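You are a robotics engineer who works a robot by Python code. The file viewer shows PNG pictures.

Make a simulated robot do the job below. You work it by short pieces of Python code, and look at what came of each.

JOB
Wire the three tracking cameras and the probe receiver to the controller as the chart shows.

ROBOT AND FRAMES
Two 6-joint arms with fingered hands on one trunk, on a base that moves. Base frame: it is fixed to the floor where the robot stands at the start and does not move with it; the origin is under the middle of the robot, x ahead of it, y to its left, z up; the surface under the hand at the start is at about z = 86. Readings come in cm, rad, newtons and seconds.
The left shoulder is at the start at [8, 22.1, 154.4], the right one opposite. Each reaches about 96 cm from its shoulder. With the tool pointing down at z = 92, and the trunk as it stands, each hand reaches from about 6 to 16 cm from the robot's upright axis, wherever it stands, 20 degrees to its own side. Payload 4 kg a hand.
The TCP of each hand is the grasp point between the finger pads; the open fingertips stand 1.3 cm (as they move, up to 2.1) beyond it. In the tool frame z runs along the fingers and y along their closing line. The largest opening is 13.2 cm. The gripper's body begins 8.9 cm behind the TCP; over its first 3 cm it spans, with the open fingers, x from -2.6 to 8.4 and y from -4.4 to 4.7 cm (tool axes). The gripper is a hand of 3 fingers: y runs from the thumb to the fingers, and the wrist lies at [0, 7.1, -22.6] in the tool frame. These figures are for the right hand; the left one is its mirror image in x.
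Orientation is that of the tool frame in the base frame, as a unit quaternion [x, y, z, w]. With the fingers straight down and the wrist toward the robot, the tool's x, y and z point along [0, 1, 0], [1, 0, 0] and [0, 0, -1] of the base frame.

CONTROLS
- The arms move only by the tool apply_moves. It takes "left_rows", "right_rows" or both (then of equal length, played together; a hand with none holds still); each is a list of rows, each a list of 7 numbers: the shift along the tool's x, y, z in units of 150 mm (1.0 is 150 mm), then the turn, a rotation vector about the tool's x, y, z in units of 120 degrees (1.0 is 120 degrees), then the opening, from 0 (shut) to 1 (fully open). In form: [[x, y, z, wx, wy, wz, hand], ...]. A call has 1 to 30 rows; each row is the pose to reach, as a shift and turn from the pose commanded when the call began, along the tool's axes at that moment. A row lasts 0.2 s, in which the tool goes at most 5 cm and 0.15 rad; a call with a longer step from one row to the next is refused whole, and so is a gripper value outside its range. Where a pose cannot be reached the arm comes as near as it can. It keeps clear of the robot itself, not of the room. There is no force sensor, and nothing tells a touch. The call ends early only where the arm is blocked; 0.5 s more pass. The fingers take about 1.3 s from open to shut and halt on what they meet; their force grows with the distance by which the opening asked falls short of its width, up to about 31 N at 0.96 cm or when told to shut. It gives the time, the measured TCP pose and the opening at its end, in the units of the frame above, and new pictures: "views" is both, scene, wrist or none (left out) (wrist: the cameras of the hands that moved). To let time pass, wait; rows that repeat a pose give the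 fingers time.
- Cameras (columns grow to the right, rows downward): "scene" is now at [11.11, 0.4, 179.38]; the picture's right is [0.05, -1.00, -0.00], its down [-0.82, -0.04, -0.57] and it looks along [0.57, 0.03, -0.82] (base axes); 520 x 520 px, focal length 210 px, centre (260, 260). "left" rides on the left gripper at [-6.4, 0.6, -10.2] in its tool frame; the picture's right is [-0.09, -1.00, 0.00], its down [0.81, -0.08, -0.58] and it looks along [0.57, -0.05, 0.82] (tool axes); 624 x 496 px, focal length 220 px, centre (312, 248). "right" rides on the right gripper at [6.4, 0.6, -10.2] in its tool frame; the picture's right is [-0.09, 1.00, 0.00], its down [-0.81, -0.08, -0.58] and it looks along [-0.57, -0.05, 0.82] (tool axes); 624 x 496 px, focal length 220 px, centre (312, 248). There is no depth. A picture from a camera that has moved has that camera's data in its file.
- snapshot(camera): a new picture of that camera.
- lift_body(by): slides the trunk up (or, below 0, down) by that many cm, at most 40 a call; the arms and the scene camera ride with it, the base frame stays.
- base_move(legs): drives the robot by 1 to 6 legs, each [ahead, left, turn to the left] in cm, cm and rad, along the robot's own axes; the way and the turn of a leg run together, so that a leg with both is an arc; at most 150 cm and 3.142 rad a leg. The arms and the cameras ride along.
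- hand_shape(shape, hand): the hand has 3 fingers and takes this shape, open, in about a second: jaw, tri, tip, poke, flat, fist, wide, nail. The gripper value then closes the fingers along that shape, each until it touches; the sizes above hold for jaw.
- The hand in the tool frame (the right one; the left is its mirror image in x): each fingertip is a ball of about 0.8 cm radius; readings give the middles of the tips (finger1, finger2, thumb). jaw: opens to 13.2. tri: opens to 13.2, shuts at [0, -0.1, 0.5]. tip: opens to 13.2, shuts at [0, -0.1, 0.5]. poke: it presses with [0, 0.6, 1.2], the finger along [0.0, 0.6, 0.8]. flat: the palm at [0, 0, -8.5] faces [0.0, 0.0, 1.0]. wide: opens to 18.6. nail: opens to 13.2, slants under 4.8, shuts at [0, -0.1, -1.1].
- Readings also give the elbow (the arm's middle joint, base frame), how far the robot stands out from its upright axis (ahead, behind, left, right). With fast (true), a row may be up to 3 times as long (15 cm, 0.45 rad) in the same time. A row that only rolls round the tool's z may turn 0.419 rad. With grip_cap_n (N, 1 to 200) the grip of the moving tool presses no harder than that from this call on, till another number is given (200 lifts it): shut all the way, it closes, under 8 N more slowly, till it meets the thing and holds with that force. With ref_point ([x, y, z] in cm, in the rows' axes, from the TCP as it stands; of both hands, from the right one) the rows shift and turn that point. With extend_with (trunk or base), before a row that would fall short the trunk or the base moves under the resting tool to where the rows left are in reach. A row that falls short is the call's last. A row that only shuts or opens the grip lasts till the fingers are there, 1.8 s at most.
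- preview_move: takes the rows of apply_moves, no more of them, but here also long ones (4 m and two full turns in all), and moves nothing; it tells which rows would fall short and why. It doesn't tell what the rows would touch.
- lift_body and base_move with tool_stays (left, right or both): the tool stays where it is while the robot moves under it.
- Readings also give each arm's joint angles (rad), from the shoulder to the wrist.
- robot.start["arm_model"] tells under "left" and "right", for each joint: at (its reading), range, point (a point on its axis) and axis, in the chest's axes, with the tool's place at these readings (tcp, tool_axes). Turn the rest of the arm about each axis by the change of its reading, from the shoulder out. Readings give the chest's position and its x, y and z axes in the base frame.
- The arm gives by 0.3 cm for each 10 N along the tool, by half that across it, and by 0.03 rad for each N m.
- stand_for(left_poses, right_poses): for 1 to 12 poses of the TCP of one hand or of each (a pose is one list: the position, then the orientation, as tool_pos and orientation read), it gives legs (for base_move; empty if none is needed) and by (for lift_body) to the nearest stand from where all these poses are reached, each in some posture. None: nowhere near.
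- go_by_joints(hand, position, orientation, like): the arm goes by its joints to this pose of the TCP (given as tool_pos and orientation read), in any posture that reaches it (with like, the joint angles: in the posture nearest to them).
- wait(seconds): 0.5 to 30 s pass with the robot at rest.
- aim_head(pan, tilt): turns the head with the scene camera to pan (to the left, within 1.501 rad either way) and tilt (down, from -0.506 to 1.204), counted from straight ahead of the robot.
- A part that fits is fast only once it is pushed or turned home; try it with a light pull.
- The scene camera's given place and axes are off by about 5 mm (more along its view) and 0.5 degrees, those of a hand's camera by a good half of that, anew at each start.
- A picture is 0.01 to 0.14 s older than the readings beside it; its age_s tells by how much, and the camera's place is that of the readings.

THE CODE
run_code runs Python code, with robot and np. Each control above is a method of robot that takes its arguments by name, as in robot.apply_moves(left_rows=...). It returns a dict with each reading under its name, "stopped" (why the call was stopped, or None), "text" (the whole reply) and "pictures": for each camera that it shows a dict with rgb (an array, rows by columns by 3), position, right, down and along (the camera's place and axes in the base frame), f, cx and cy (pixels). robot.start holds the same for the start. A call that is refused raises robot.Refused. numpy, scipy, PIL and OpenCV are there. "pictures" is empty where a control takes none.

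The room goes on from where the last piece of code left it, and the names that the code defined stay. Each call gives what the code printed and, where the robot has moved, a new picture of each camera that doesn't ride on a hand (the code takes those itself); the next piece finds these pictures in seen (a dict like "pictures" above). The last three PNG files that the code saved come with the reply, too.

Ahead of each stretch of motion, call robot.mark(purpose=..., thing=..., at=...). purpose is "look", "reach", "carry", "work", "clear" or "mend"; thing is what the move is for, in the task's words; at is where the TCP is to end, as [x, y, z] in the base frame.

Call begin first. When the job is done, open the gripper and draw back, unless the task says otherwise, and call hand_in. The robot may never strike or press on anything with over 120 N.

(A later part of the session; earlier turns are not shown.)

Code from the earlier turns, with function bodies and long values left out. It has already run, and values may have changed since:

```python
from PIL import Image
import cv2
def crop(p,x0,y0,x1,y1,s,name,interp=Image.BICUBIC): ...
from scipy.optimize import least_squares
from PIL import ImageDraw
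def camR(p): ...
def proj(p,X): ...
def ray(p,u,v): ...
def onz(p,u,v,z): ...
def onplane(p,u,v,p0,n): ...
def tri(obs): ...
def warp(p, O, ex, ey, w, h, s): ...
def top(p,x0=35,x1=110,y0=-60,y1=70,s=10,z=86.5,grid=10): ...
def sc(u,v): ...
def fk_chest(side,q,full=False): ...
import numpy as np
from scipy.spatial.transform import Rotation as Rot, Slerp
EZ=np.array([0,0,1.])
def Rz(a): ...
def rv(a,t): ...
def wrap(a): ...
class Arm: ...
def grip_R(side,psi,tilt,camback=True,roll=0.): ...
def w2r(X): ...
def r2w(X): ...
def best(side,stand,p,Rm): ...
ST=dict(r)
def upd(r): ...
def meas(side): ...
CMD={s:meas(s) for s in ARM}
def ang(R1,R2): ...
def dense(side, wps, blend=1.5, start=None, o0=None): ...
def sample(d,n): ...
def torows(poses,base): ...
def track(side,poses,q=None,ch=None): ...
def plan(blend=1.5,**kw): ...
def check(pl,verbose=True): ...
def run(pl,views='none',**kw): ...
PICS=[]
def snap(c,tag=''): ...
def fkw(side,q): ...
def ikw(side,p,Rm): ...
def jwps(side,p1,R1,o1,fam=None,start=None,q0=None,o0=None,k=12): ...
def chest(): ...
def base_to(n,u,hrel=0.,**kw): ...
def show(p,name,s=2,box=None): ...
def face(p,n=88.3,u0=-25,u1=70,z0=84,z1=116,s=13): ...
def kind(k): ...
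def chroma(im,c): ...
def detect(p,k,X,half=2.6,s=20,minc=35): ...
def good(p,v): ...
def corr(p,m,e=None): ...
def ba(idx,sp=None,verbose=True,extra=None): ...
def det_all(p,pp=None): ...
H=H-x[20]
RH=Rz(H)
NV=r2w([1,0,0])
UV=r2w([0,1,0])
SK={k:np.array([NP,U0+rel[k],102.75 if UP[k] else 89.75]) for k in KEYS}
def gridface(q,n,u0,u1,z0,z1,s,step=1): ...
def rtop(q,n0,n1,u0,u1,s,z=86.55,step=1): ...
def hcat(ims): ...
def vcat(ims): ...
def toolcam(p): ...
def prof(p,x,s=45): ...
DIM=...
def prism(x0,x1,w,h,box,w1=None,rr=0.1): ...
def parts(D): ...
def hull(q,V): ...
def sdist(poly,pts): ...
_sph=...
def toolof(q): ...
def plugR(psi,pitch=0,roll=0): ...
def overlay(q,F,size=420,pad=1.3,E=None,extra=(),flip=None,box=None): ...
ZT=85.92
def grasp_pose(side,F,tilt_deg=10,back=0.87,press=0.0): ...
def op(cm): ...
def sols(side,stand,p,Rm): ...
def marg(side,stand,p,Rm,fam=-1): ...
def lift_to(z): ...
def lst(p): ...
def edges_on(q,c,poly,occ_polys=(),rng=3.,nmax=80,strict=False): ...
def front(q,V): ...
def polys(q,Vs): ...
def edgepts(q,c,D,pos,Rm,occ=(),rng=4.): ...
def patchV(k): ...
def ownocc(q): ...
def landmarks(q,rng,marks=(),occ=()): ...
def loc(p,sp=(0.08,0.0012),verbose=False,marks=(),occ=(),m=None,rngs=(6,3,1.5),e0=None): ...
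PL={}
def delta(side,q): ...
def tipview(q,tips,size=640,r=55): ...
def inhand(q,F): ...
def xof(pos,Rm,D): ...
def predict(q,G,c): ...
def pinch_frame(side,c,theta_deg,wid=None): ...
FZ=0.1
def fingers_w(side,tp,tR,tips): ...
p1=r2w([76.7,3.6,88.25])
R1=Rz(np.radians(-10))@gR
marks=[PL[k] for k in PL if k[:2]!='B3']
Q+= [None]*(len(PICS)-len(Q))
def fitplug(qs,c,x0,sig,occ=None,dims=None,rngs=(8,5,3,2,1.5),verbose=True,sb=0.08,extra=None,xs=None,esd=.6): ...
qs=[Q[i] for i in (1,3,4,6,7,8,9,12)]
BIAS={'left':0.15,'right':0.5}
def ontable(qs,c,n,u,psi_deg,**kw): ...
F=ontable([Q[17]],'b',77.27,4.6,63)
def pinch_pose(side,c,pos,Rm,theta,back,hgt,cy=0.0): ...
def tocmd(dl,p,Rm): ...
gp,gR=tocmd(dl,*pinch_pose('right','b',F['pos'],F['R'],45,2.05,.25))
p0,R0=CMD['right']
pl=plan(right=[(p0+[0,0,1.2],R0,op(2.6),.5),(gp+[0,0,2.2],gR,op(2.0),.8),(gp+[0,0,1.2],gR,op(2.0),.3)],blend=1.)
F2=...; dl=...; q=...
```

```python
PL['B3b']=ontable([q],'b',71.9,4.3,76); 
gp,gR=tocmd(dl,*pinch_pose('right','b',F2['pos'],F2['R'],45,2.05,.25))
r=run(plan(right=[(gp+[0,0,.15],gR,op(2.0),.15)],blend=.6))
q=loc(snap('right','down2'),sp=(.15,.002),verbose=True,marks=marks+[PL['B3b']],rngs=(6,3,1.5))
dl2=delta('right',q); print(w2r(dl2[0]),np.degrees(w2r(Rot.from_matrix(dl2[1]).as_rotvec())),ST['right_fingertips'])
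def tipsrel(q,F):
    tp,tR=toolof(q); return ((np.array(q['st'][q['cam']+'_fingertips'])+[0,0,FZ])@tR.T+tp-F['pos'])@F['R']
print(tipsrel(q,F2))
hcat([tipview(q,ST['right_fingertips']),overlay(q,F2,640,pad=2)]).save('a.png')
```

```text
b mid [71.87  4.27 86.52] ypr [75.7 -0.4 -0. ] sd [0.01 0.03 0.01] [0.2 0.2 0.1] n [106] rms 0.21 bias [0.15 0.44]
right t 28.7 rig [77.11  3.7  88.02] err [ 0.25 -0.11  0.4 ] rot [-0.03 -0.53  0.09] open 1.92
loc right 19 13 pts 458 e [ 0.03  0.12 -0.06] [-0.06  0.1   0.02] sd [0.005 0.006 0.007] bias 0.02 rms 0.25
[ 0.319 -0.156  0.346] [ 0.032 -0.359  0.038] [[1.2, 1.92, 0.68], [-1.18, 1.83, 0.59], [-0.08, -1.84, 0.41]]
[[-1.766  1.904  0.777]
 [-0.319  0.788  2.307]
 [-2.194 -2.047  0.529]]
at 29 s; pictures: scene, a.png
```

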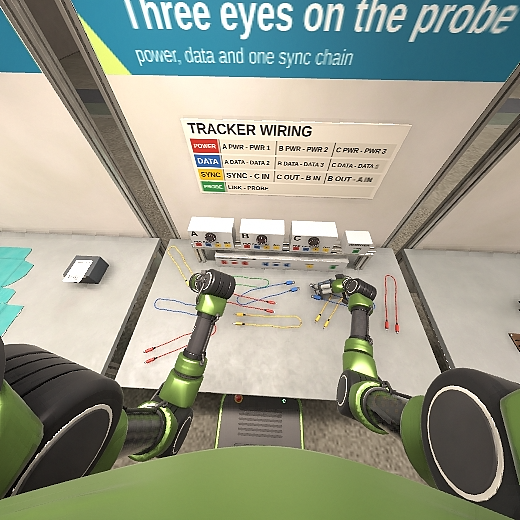

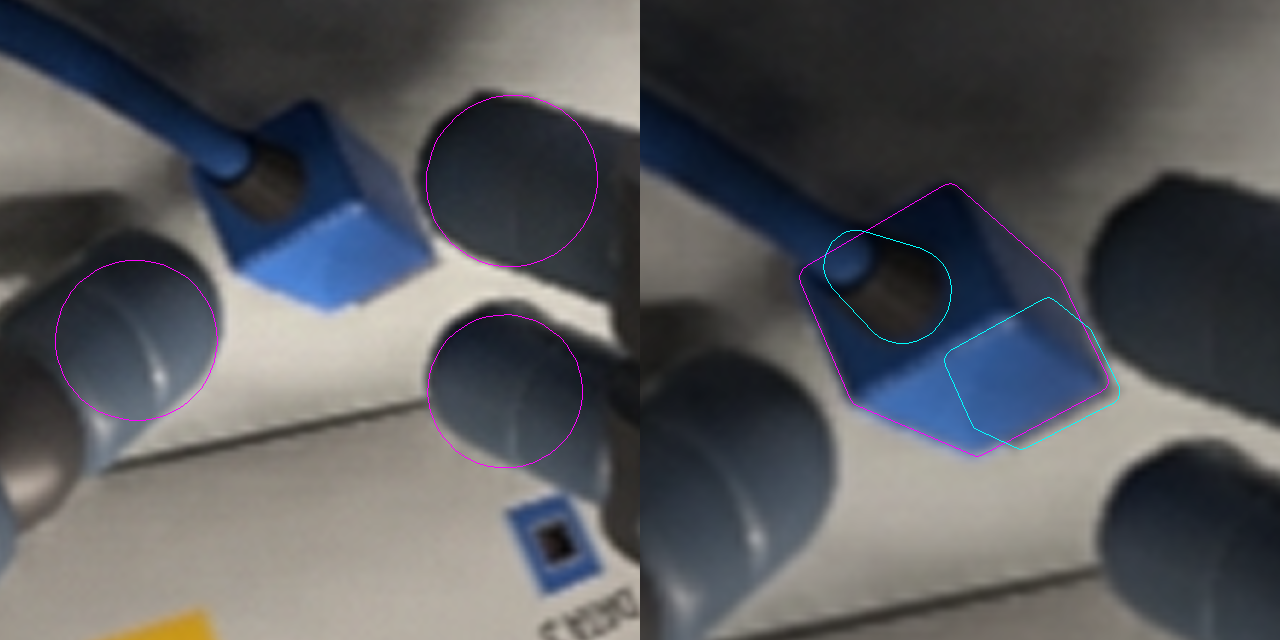

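```python
TOFF=np.array([[0,0,.2],[0,0,.2],[0,0,.42]]); FZ=0
def fingers_w(side,tp,tR,tips):
    out=[]
    for i,t in enumerate(np.array(tips)+TOFF):
        j1=t+([0,1.5,-1.7] if i<2 else [0,-1.3,-1.75]); j2=t+([0,2.5,-5.] if i<2 else [0,-2.9,-5.1]); j3=np.array([t[0],2.9 if i<2 else -2.9,-8.8])
        for a,b,ra,rb in ((t,j1,.86 if i<2 else .9,.95),(j1,j2,.97,1.1),(j2,j3,1.1,1.1)): out.append(np.vstack([a+ra*_sph,b+rb*_sph])@tR.T+tp)
    return out
def tipsrel(q,F):
    tp,tR=toolof(q); return ((np.array(q['st'][q['cam']+'_fingertips'])+TOFF)@tR.T+tp-F['pos'])@F['R']
_tv=tipview
def tipview(q,tips=None,size=640,r=55): return _tv(q,np.array(q['st'][q['cam']+'_fingertips'])+TOFF,size,r)
def pinch_frame(side,c,theta_deg,wid=None):
    D=(DIM[c]['w'] if wid is None else wid)+1.65-0.25; sx=1 if side=='right' else -1
    dy=np.sqrt(D*D-1.2**2); a=np.array([sx*1.2,dy,-0.1]); a/=np.linalg.norm(a)
    b=np.array([sx*a[1],-abs(a[0]),0]); b/=np.linalg.norm(b); z=np.cross(b,a)*sx
    t=np.radians(theta_deg); fw=z*np.sin(t)-b*np.cos(t); up=-z*np.cos(t)-b*np.sin(t)
    return np.array([fw,np.cross(up,fw),up]).T,dy
def pinch_pose(side,c,pos,Rm,theta,back,hgt,cy=0.0):
    M,dy=pinch_frame(side,c,theta); sx=1 if side=='right' else -1
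    mid=np.array([sx*.6,cy,.77]); tR=Rm@M.T
    return pos+Rm@np.array([-back,0,hgt])-tR@mid,tR
gp2,gR2=tocmd(dl,*pinch_pose('right','b',F2['pos'],F2['R'],45,2.0,.22))
print(w2r(gp2-CMD['right'][0]),np.degrees(ang(gR2,gR)))
r=run({'right':[(gp2,gR2,op(2.0)),(gp2,gR2,0.)]},grip_cap_n=14)
q=loc(snap('right','closed2'),sp=(.15,.002),verbose=True,marks=marks+[PL['B3b']],rngs=(6,3,1.5))
dl2=delta('right',q); print(w2r(dl2[0]),np.degrees(w2r(Rot.from_matrix(dl2[1]).as_rotvec())),ST['right_fingertips'])
F=fitplug([q],'b',F2['x'],[.3,.3,.1,.2,.1,.1],occ=[ownocc(q)],sb=.2)
print(tipsrel(q,F))
hcat([tipview(q),overlay(q,F,640,pad=2,E=F['E'][0])]).save('a.png')
```

```text
[-0.1   -0.08  -0.009] 4.157553031178661
right t 30.2 rig [76.83  3.82 87.79] err [0.07 0.1  0.18] rot [ 0.04 -0.04 -0.04] open 0.57
loc right 20 10 pts 441 e [ 0.06  0.11 -0.  ] [-0.01  0.13  0.04] sd [0.005 0.007 0.008] bias 0.01 rms 0.24
[0.133 0.012 0.156] [ 0.079  0.047 -0.089] [[1.17, 1.39, 0.61], [-1.26, 0.0, 0.04], [-0.1, -0.98, 0.3]]
b mid [77.    4.76 86.54] ypr [61.4  0.2 -3.8] sd [0.11 0.12 0.06] [1.  1.  2.1] n [39] rms 0.22 bias [0.15 0.53]
[[-1.993  1.324  0.38 ]
 [-1.266 -1.044  1.804]
 [-1.973 -1.366  0.414]]
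at 30 s; pictures: scene, a.png
```

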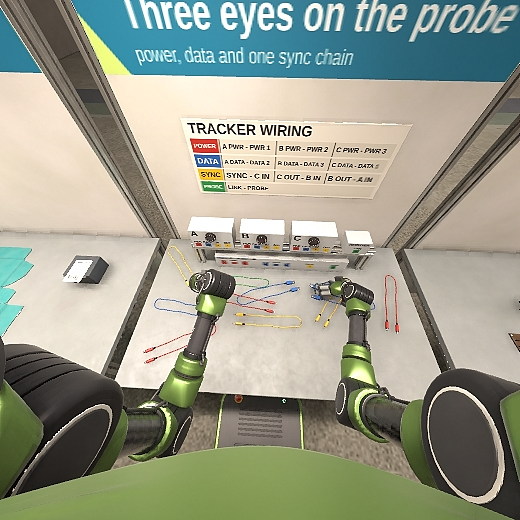

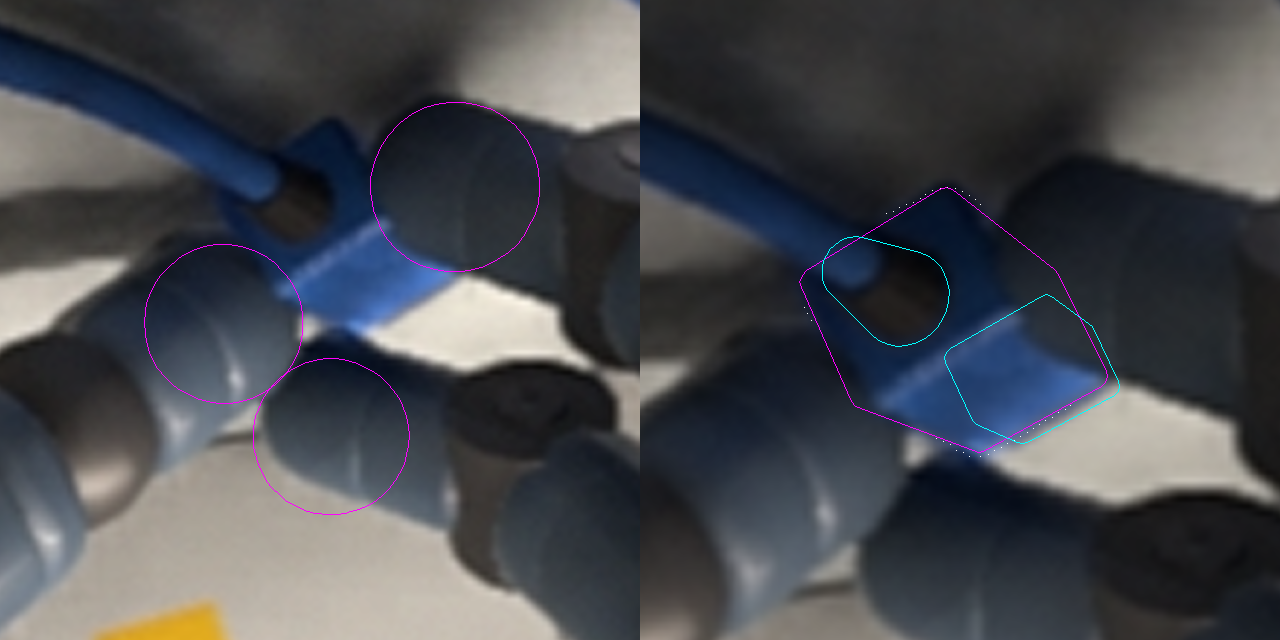

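```python
G0=inhand(q,F)
def gdesc(G,side,c,th=45):
    M,dy=pinch_frame(side,c,th); y,p,r=Rot.from_matrix(M.T@G[1]).as_euler('ZYX',degrees=True); sx=1 if side=='right' else -1
    return 'front face from pinch',(M.T@(G[0]-[sx*.6,0,.77])).round(2),'yaw,pitch,roll',np.round([y,-p,r],1)
print(*gdesc(G0,'right','b'))
robot.mark(purpose='carry',thing='blue DATA cord, first plug',at=lst(r2w(SK['DATA 1']+[-4,0,1])))
p1=CMD['right'][0]+[0,0,4.5]
r=run(plan(right=[(p1,CMD['right'][1],0.,.3)],blend=1.))
q=loc(snap('right','lifted2'),sp=(.15,.002),verbose=True,marks=marks+[PL['B3b']],rngs=(6,3,1.5))
print(ST['right_fingertips'])
F=fitplug([q],'b',predict(q,G0,'b'),[.15,.15,.15,.15,.15,.15],occ=[ownocc(q)],sb=.2)
G=inhand(q,F); print(*gdesc(G,'right','b')); print(tipsrel(q,F))
hcat([tipview(q),overlay(q,F,640,pad=2,E=F['E'][0])]).save('a.png')
```

```text
front face from pinch [ 2.09  0.11 -0.28] yaw,pitch,roll [-1.2  0.3 -4.1]
right t 32.5 rig [76.94  3.55 92.23] err [ 0.18 -0.17  0.12] rot [0.14 0.   0.  ] open 0.4
loc right 21 15 pts 602 e [-0.    0.23 -0.07] [ 0.01 -0.06  0.01] sd [0.004 0.005 0.008] bias -0.07 rms 0.22
[[1.15, 1.25, 0.6], [-1.2, 0.29, 0.43], [0.05, -1.19, 0.44]]
b mid [77.19  4.54 90.99] ypr [64.1 -0.7 -0.9] sd [0.1  0.1  0.05] [1.4 1.1 3. ] n [32] rms 0.13 bias [0.15 0.45]
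front face from pinch [ 2.09  0.14 -0.38] yaw,pitch,roll [ 1.5 -0.6 -1.1]
[[-1.982  1.264  0.352]
 [-1.003 -0.656  1.704]
 [-2.113 -1.409  0.288]]
at 33 s; pictures: scene, a.png
```

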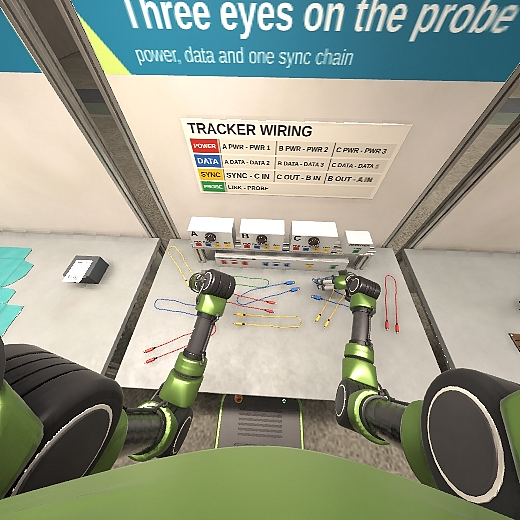

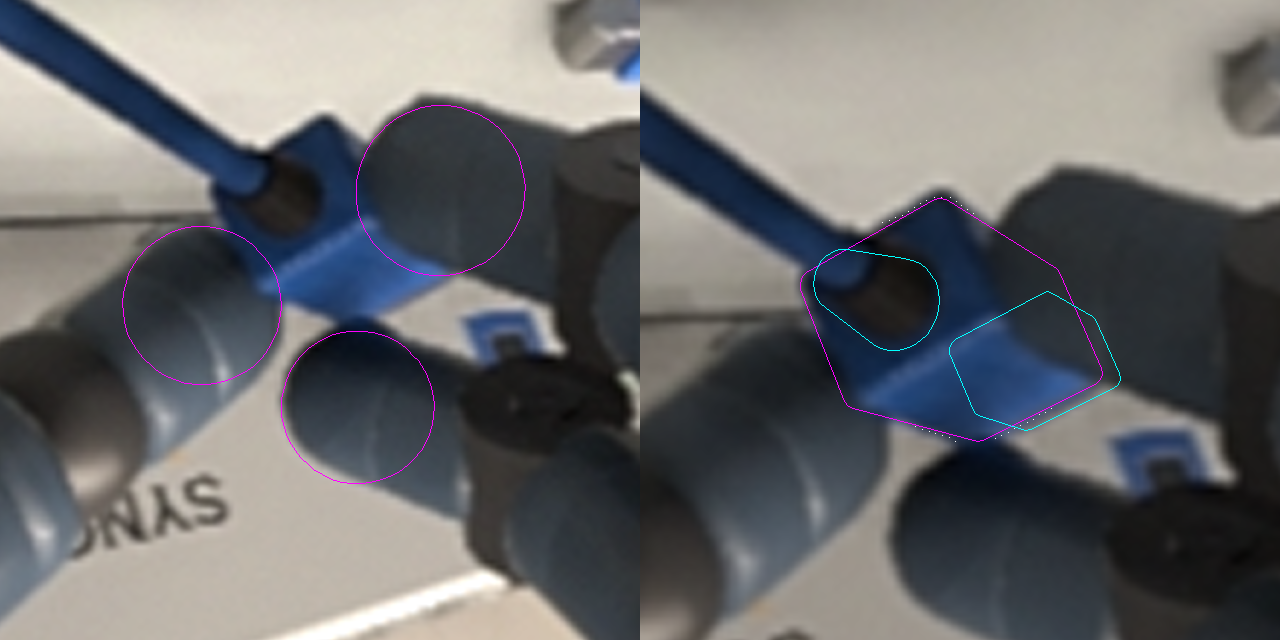

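```python
def sockpose(k,gap,c,off=(0,0),yaw=0,pitch=0,roll=0):
    """plug pose (front face of the body) with the nose's tip gap cm before the panel"""
    Rm=plugR(yaw,pitch,roll); tip=r2w(SK[k]+[-gap,off[0],off[1]]); return tip-Rm[:,0]*DIM[c]['nl'],Rm
def toolfor(G,pos,Rm):
    tR=Rm@G[1].T; return pos-tR@G[0],tR
dl=delta('right',q)
tp,tR=tocmd(dl,*toolfor(G,*sockpose('DATA 1',1.0,'b')))
p0,R0=CMD['right']
mid=tp-NV*4+[0,0,2.5]
lp,lR=r2w([77,46,94]),grip_R('left',H+np.radians(-75),np.radians(20))
pl=plan(right=[(mid,tR,0.,.7),(tp,tR,0.,.35)],left=[(lp,lR,op(3.0))])
check(pl)
for s in pl: print(np.array([w2r(p[0]) for p in pl[s]]).round(0).tolist())
t=robot.preview_move(left_rows=torows(pl['left'],CMD['left']),right_rows=torows(pl['right'],CMD['right']))['text'];print(t)
if 'short' not in t:
    r=run(pl)
    qr=loc(snap('right','pre'),sp=(.15,.002),verbose=True); ql=loc(snap('left','side'),sp=(.15,.002),verbose=True)
    show(qr,'a.png');show(ql,'b.png')
```

```text
right rows 17 min margin [1.2  1.07 0.85 2.11 0.31 0.77] max step 0.24 end q [-0.63  0.37  0.    1.1  -0.74 -1.59 -0.16]
left rows 17 min margin [1.61 1.   0.45 2.06 0.37 0.16] max step 0.12 end q [ 0.05  0.08  0.    1.67  0.15 -1.01 -2.84]
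[[77.0, 4.0, 92.0], [77.0, 6.0, 92.0], [77.0, 8.0, 92.0], [77.0, 10.0, 92.0], [77.0, 12.0, 93.0], [77.0, 14.0, 93.0], [77.0, 16.0, 93.0], [77.0, 18.0, 93.0], [77.0, 20.0, 93.0], [77.0, 22.0, 93.0], [77.0, 24.0, 93.0], [78.0, 26.0, 93.0], [78.0, 28.0, 93.0], [79.0, 28.0, 93.0], [80.0, 28.0, 92.0], [81.0, 28.0, 91.0], [82.0, 28.0, 91.0]]
[[69.0, 48.0, 102.0], [69.0, 48.0, 102.0], [70.0, 48.0, 101.0], [70.0, 48.0, 101.0], [71.0, 48.0, 100.0], [71.0, 48.0, 100.0], [72.0, 47.0, 99.0], [72.0, 47.0, 99.0], [73.0, 47.0, 98.0], [74.0, 47.0, 97.0], [74.0, 47.0, 97.0], [75.0, 47.0, 96.0], [75.0, 46.0, 96.0], [76.0, 46.0, 95.0], [76.0, 46.0, 95.0], [77.0, 46.0, 94.0], [77.0, 46.0, 94.0]]
every row is in reach
left fingertips at the last pose, as now bent (base frame): [[83.8, 26.5, 93.1], [83.8, 24.2, 94.0], [88.1, 25.5, 93.6]]
right fingertips at the last pose, as now bent (base frame): [[86.8, 8.6, 90.2], [87.2, 6.4, 91.6], [85.8, 6.0, 90.3]]
right t 37.1 rig [81.76 28.15 90.94] err [0.12 0.07 0.08] rot [0.27 0.2  0.16] open 0.37
left t 37.1 rig [76.97 46.08 93.94] err [-0.03  0.08 -0.06] rot [-0.07 -0.16 -0.1 ] open 2.88
loc right 22 9 pts 359 e [0.06 0.06 0.09] [-0.11  0.1  -0.05] sd [0.004 0.004 0.01 ] bias 0.04 rms 0.23
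loc left 23 10 pts 262 e [ 0.    0.06 -0.05] [ 0.08  0.14 -0.04] sd [0.011 0.006 0.01 ] bias 0.08 rms 0.17
at 37 s; pictures: scene, a.png, b.png
```

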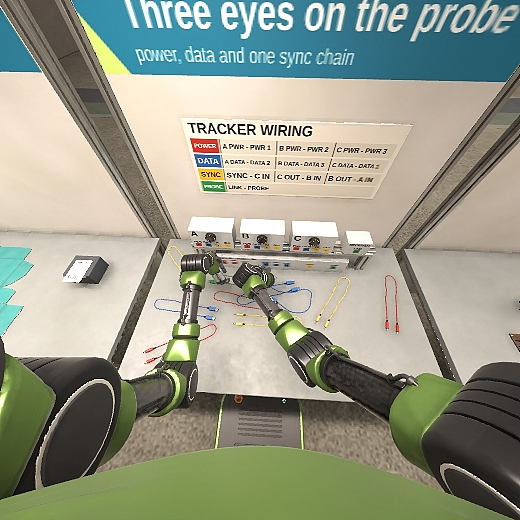

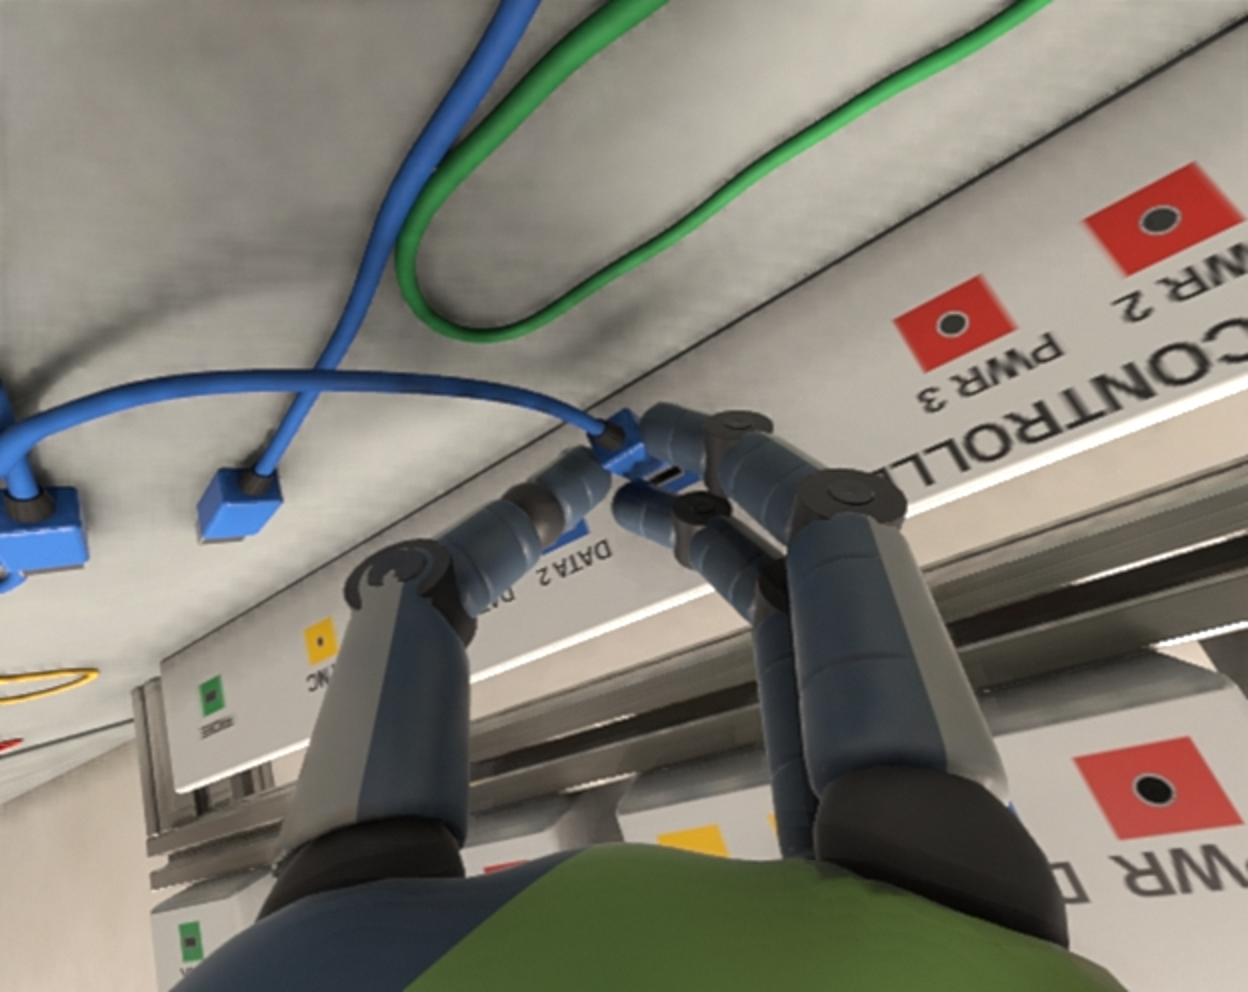

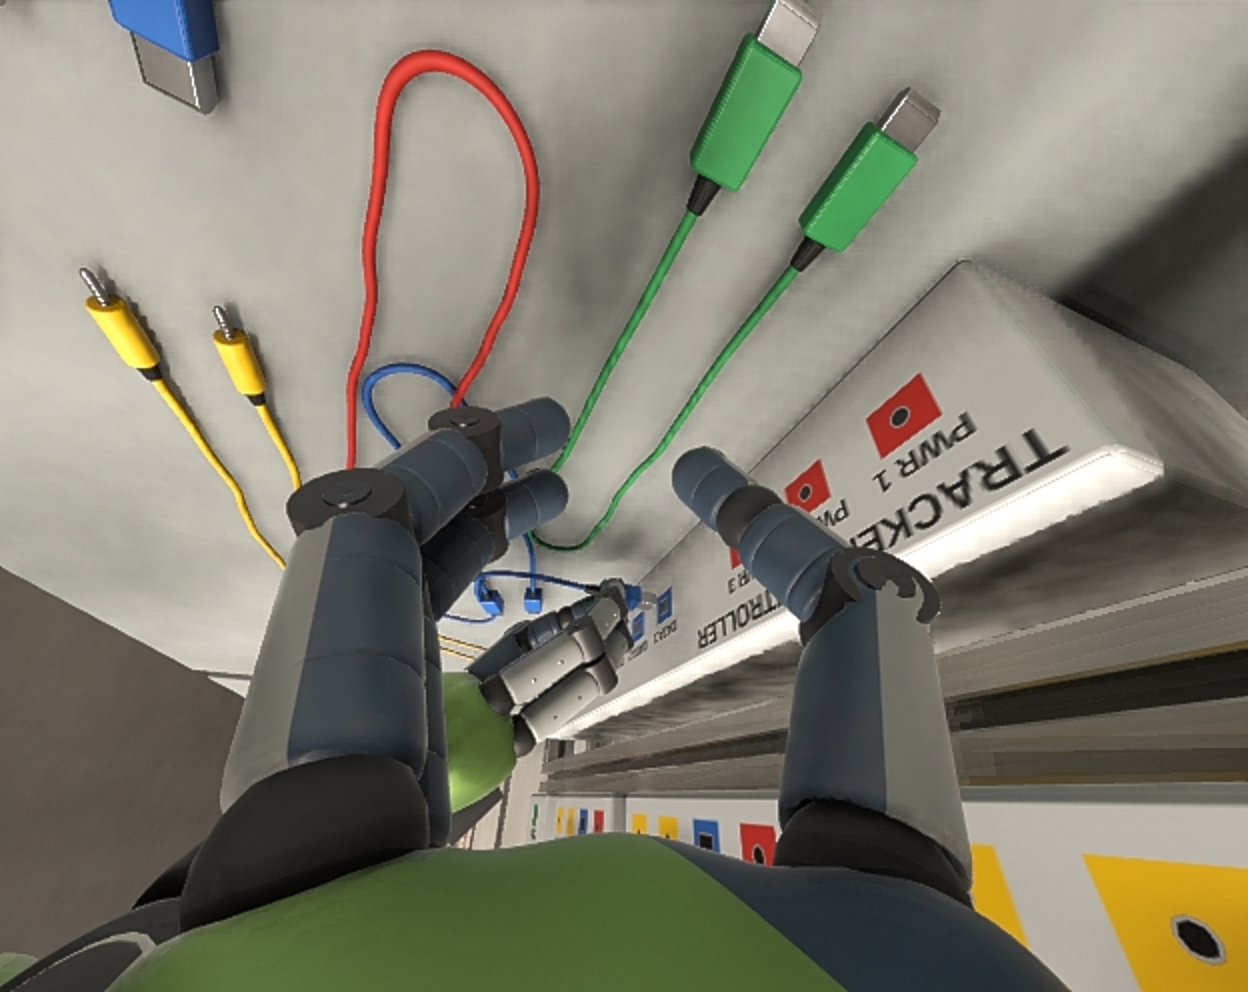

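```python
def sockV(k):
    D=DIM[kind(k)]; return prism(0,0.001,D['nw']+.06,D['nh']+.06,D['box'])@RH.T+r2w(SK[k])
def rel(F,k):
    tip=w2r(F['pos']+F['R'][:,0]*F['D']['nl'])-SK[k]; return 'tip-socket',tip.round(2),'ypr',np.degrees(F['x'][3:]).round(1)
def asF(x,c):
    Rm=plugR(*x[3:6]); return dict(x=np.array(x),R=Rm,pos=r2w(x[:3])+Rm[:,0]*DIM[c]['L']/2,D=DIM[c],c=c)
x0=predict(qr,G,'b'); F0=asF(x0,'b'); print(*rel(F0,'DATA 1')); print(ST['right_fingertips'])
oc=ownocc(qr)
F=fitplug([qr],'b',x0,[.1,.1,.1,.08,.08,.08],occ=[oc],sb=.2,rngs=(4,2,1.5)); print(*rel(F,'DATA 1'))
ex=[sockV('DATA 1'),patchV('DATA 1')]
def raw(q,F,size=600,pad=1.8,gain=1.3):
    uv=proj(q,np.vstack([v@F['R'].T+F['pos'] for k,v in parts(F['D']).items() if k!='cord'])); c=(uv.max(0)+uv.min(0))/2; r=max((uv.max(0)-uv.min(0)).max()/2*pad,10)
    s=size/2/r; A=np.array([[s,0,size/2-s*(c[0]-.5)-.5],[0,s,size/2-s*(c[1]-.5)-.5]])
    return Image.fromarray(cv2.warpAffine(np.clip(q['rgb']*gain,0,255).astype(np.uint8),A,(size,size),flags=cv2.INTER_CUBIC))
vcat([hcat([raw(q_,F),overlay(q_,F,600,pad=1.8,E=F['E'][0] if q_ is qr else None,extra=ex)]) for q_ in (qr,ql)]).save('a.png')
```

```text
tip-socket [-1.07  0.25 -0.1 ] ypr [ 0.2 -0.2  0.1]
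[[1.15, 1.25, 0.6], [-1.2, 0.29, 0.43], [0.05, -1.19, 0.44]]
b mid [82.85 28.47 89.64] ypr [1.  1.8 1.7] sd [0.09 0.03 0.03] [1.2 1.  2.7] n [35] rms 0.18 bias [0.15 0.46]
tip-socket [-1.07  0.29 -0.03] ypr [1.  1.8 1.7]
at 37 s; pictures: a.png
```

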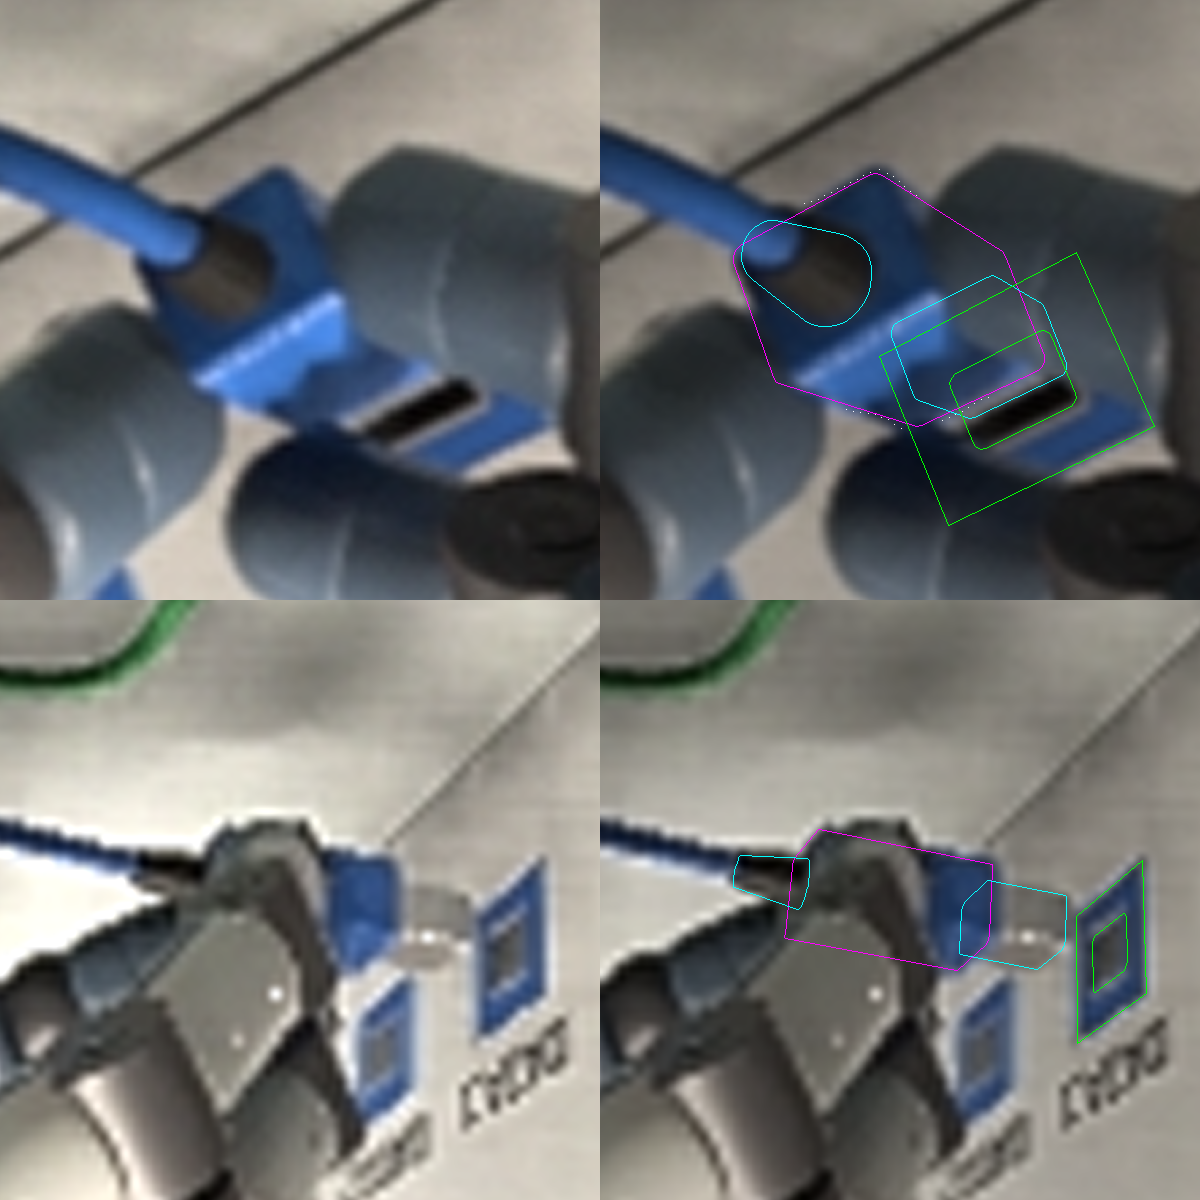

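```python
def measure(side,c,G,k=None,other=True,sig=(.1,.1,.1,.08,.08,.08),name='a.png',tag='',snaps=None,xs=None):
    o='left' if side=='right' else 'right'
    q=loc(snap(side,tag),sp=(.15,.002),verbose=True) if snaps is None else snaps[0]; oc=ownocc(q); qs=[q]; occ=[oc]
    if other:
        q2=loc(snap(o,tag),sp=(.15,.002),verbose=True,occ=oc) if snaps is None else snaps[1]; qs.append(q2); occ.append(oc+ownocc(q2))
    F=fitplug(qs,c,predict(q,G,c),sig,occ=occ,sb=.2,rngs=(5,3,2,1.5),xs=xs); G2=inhand(q,F); dl=delta(side,q)
    if k: print(*rel(F,k))
    print(*gdesc(G2,side,c)); print('true-cmd',w2r(dl[0]).round(2),np.degrees(w2r(Rot.from_matrix(dl[1]).as_rotvec())).round(2),'tips',q['st'][side+'_fingertips'])
    ex=[sockV(k),patchV(k)] if k else []
    vcat([hcat([raw(q_,F,500),overlay(q_,F,500,pad=1.8,E=E,extra=ex)]) for q_,E in zip(qs,F['E'])]).save(name)
    return F,G2,dl,qs
F,G,dl,qs=measure('right','b',G,'DATA 1',snaps=(qr,ql),name='b.png')
def tgt(G,dl,k,gap,c,**kw): return tocmd(dl,*toolfor(G,*sockpose(k,gap,c,**kw)))
robot.mark(purpose='work',thing='blue plug into DATA 1',at=lst(tgt(G,dl,'DATA 1',-1.2,'b')[0]))
a_=tgt(G,dl,'DATA 1',.5,'b'); b_=tgt(G,dl,'DATA 1',-.5,'b')
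r=run(plan(right=[(*a_,0.,.1),(*b_,0.,.07)],blend=.6))
F,G2,dl2,qs=measure('right','b',G,'DATA 1')
```

```text
b mid [82.9  28.46 89.62] ypr [0.7 1.9 1.1] sd [0.04 0.02 0.02] [1.1 0.8 2.2] n [35, 20] rms 0.16 bias [0.2  0.46]
tip-socket [-1.01  0.26 -0.05] ypr [0.7 1.9 1.1]
front face from pinch [ 2.15  0.15 -0.37] yaw,pitch,roll [ 2.   1.4 -0.1]
true-cmd [0.23 0.04 0.09] [0.2  0.21 0.09] tips [[1.15, 1.25, 0.6], [-1.2, 0.29, 0.43], [0.05, -1.19, 0.44]]
right t 39.1 rig [82.85 27.95 91.04] err [-0.33  0.06  0.02] rot [-0.18  0.28  0.05] open 0.49
loc right 24 7 pts 272 e [0.1  0.11 0.08] [-0.07 -0.01  0.09] sd [0.004 0.004 0.008] bias 0.02 rms 0.19
loc left 25 10 pts 258 e [0.11 0.16 0.01] [-0.02  0.04  0.02] sd [0.01  0.006 0.009] bias 0.06 rms 0.17
b mid [83.8  28.25 89.71] ypr [-3.  -0.1 -1. ] sd [0.04 0.02 0.02] [0.8 0.8 2.2] n [40, 17] rms 0.22 bias [0.04 0.26]
tip-socket [-0.12 -0.11 -0.04] ypr [-3.  -0.1 -1. ]
front face from pinch [ 2.02  0.03 -0.34] yaw,pitch,roll [-1.   1.6 -0.6]
true-cmd [-0.25  0.12  0.03] [-0.2   0.41  0.15] tips [[1.15, 1.25, 0.6], [-1.31, 0.02, 0.2], [0.0, -1.17, 0.31]]
at 39 s; pictures: scene, b.png, a.png
```

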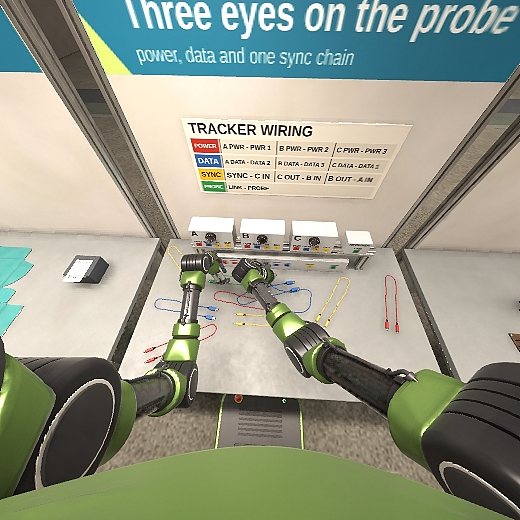

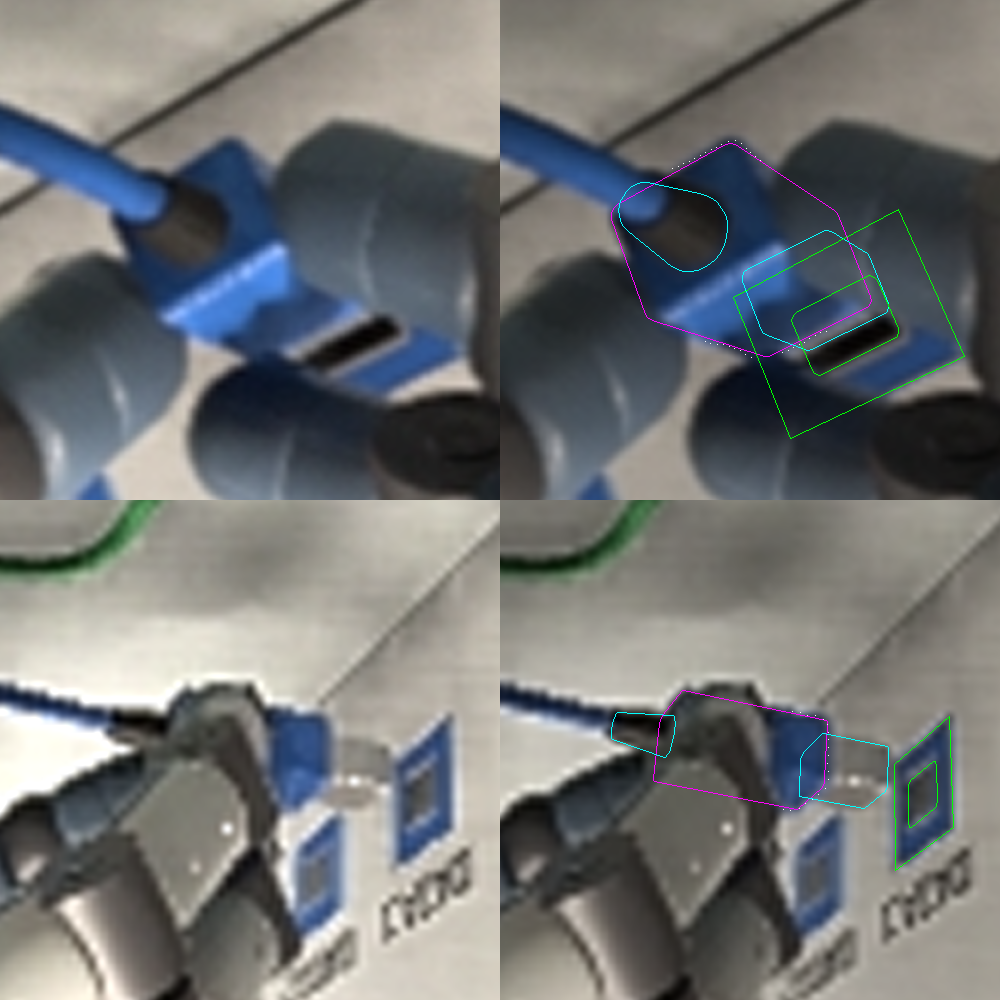

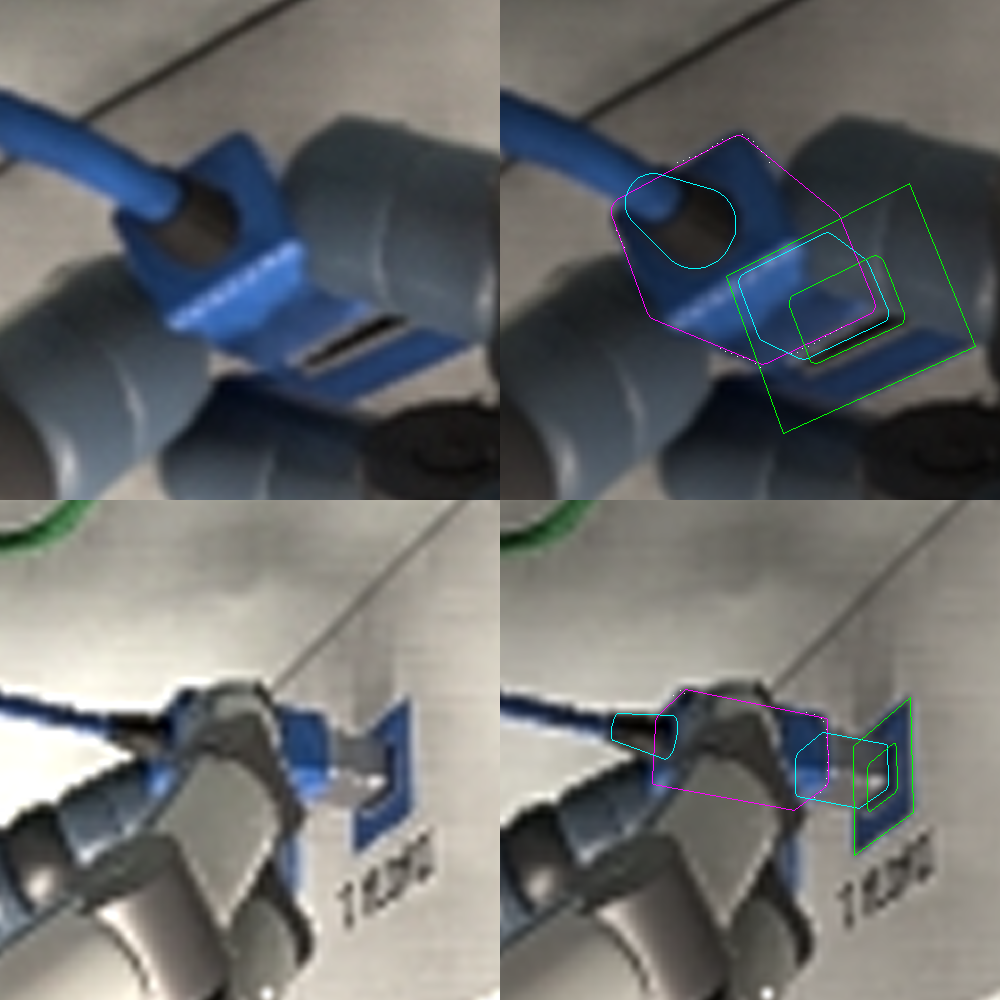

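```python
Q+= [None]*(len(PICS)-len(Q)); Q[22]=qr;Q[23]=ql;Q[24],Q[25]=qs
Q[18]=loc(PICS[18],sp=(.15,.002),marks=marks)
Fa=ontable([Q[8],Q[12]],'b',64.1,50.6,-99); Fb_=ontable([Q[8]],'b',60.1,51.2,-99); Fc=ontable([Q[23]],'b',64.1,50.6,-99); Fd=ontable([Q[18]],'b',75.3,14.7,-71)
def nosebox(q,F,k=1.6):
    uv=proj(q,parts(F['D'])['nose']@F['R'].T+F['pos']); c=(uv.max(0)+uv.min(0))/2; return (*c,(uv.max(0)-uv.min(0)).max()/2*k)
L_=[(Q[8],Fa),(Q[8],Fb_),(Q[23],Fa),(Q[17],PL['B3a']),(Q[18],Fd),(Q[2],PL['B3b'])]
vcat([hcat([overlay(q_,F_,420,box=nosebox(q_,F_)) for q_,F_ in L_[i:i+3]]) for i in (0,3)]).save('a.png')
def sockview(q,k,s=120,h=1.6):
    im=Image.fromarray(warp(q,r2w(SK[k]+[0,h,h]),-UV,-EZ,2*h,2*h,s)); d=ImageDraw.Draw(im)
    for t in np.arange(-1.5,1.51,.1):
        L=8 if abs(t*2-round(t*2))<1e-3 else 3
        d.line([(h+t)*s,h*s-L,(h+t)*s,h*s+L],fill=(255,0,255)); d.line([h*s-L,(h+t)*s,h*s+L,(h+t)*s],fill=(255,0,255))
    return im
vcat([hcat([sockview(Q[12],'A DATA'),sockview(Q[22],'DATA 1'),sockview(Q[24],'DATA 1')]),hcat([sockview(Q[22],'B PWR'),sockview(Q[18],'SYNC'),sockview(Q[18],'PROBE')]),hcat([sockview(Q[18],'C DATA'),sockview(Q[23],'DATA 1'),sockview(Q[25],'DATA 1')])]).save('b.png')
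```

```text
b mid [64.08 50.6  86.47] ypr [-98.7   0.2  -0. ] sd [0.01 0.01 0.01] [0.4 0.3 0.1] n [88, 57] rms 0.36 bias [0.47 0.5 ]
b mid [60.3  51.35 86.52] ypr [-97.2  -0.1   0. ] sd [0.01 0.01 0.01] [0.4 0.3 0.1] n [90] rms 0.66 bias [-1.87  0.5 ]
b mid [64.14 50.61 86.52] ypr [-98.3  -0.    0. ] sd [0.02 0.01 0.01] [0.9 0.3 0.1] n [34] rms 0.2 bias [0.7 0.5]
b mid [75.29 14.45 86.52] ypr [-70.8   0.1  -0. ] sd [0.03 0.07 0.01] [1.7 0.3 0.1] n [52] rms 0.16 bias [ 0.15 -0.08]
at 39 s; pictures: a.png, b.png
```

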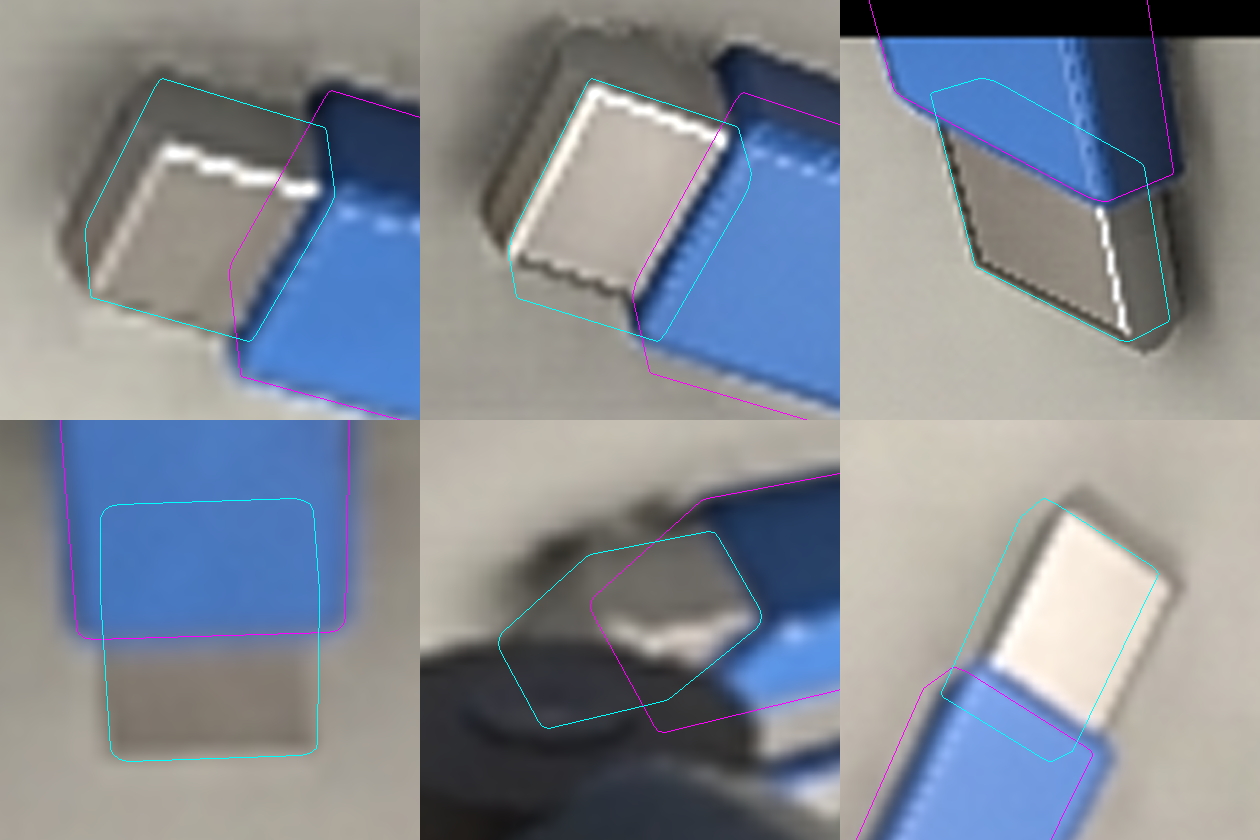

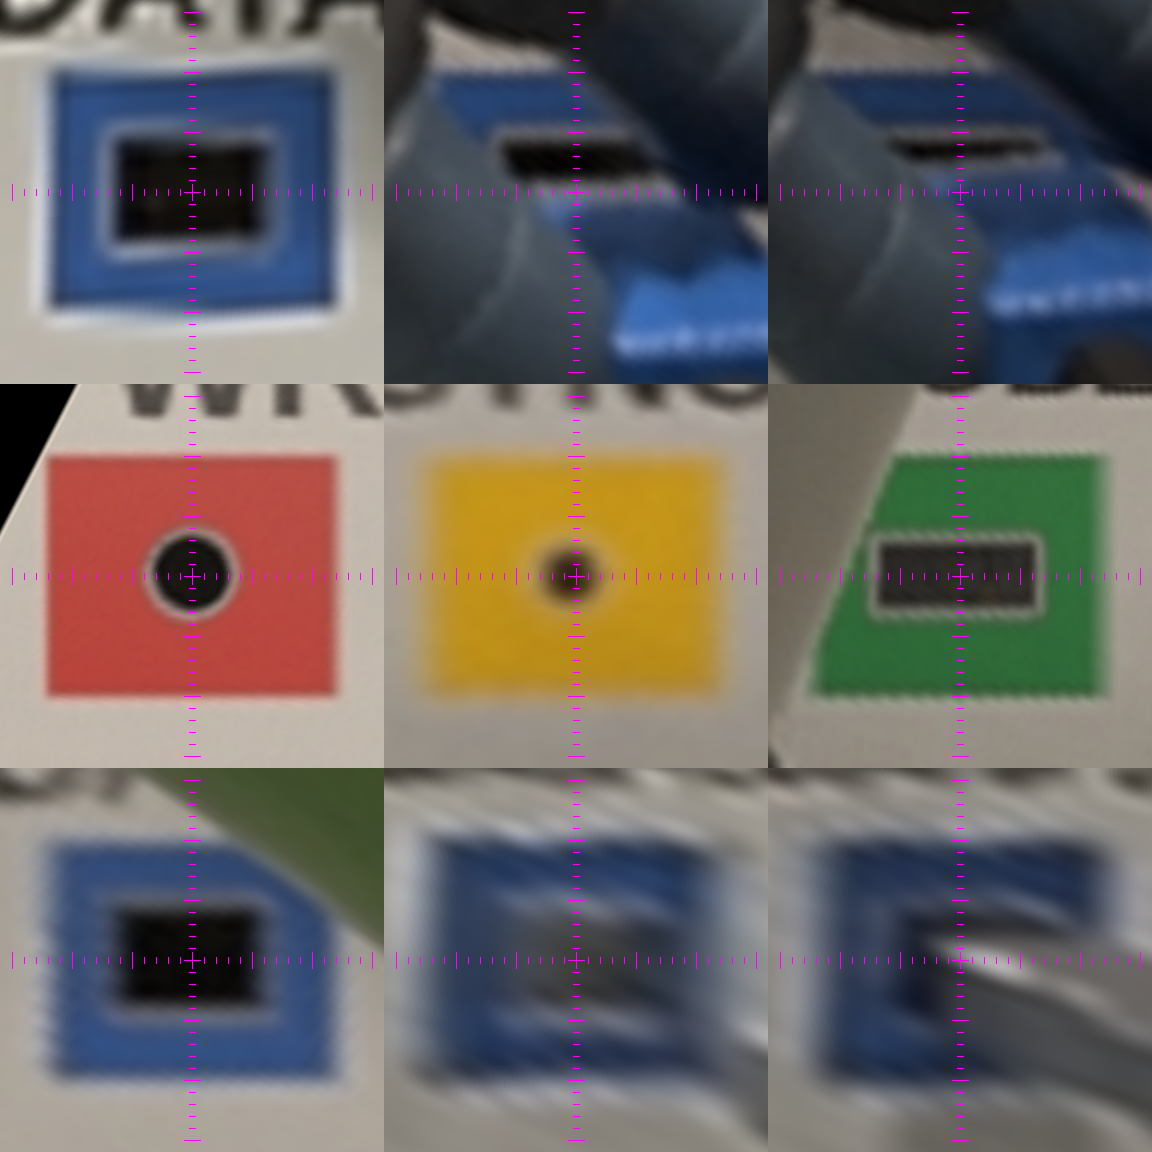

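```python
DIM['b'].update(nl=1.35,nw=1.17,nh=.8,ct=.15,hw=1.26,hh=.88); DIM['g'].update(hw=1.32,hh=.56,ct=.15); DIM['r'].update(hw=.64,hh=.64,ct=.2); DIM['y'].update(hw=.44,hh=.44,ct=.15)
def parts(D):
    nose=np.vstack([prism(0,D['nl']-D['ct'],D['nw'],D['nh'],D['box'],rr=.05),prism(D['nl']-.001,D['nl'],max(D['nw']-1.6*D['ct'],.1),max(D['nh']-1.6*D['ct'],.1),D['box'],rr=.04)])
    return dict(body=prism(-D['L'],0,D['w'],D['h'],D['box']),nose=nose,boot=prism(-D['L'],-D['L']-.95,.72,.72,False,.45),cord=prism(-D['L']-.9,-D['L']-5,.45,.45,False))
def sockV(k):
    D=DIM[kind(k)]; return prism(0,0.001,D['hw'],D['hh'],D['box'],rr=.01)@RH.T+r2w(SK[k])
robot.mark(purpose='mend',thing='blue plug into DATA 1',at=lst(CMD['right'][0]))
p1=CMD['right'][0]+r2w([-.85,.05,.06])
r=run(plan(right=[(p1,CMD['right'][1],0.,.15)],blend=.4))
F,G2,dl2,qs=measure('right','b',G,'DATA 1')
hcat([sockview(qs[0],'DATA 1',160),sockview(qs[1],'DATA 1',160)]).save('b.png')
```

```text
right t 40.2 rig [82.61 27.94 91.22] err [0.27 0.   0.14] rot [-0.2  -0.12 -0.03] open 0.45
loc right 26 8 pts 279 e [0.13 0.12 0.03] [-0.03  0.13  0.05] sd [0.004 0.004 0.009] bias 0.03 rms 0.19
loc left 27 10 pts 256 e [-0.06  0.07 -0.08] [-0.07  0.2   0.01] sd [0.011 0.006 0.01 ] bias 0.07 rms 0.15
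b mid [83.57 28.24 89.84] ypr [3.2 0.1 4.6] sd [0.04 0.03 0.02] [1.8 0.8 2. ] n [34, 18] rms 0.55 bias [0.02 0.44]
tip-socket [-0.2   0.16  0.09] ypr [3.2 0.1 4.6]
front face from pinch [ 2.09  0.24 -0.39] yaw,pitch,roll [5.2 1.5 4.7]
true-cmd [ 0.29 -0.01  0.14] [-0.13  0.11  0.08] tips [[1.15, 1.25, 0.6], [-1.15, 0.13, 0.27], [-0.02, -1.13, 0.42]]
at 40 s; pictures: scene, a.png, b.png
```

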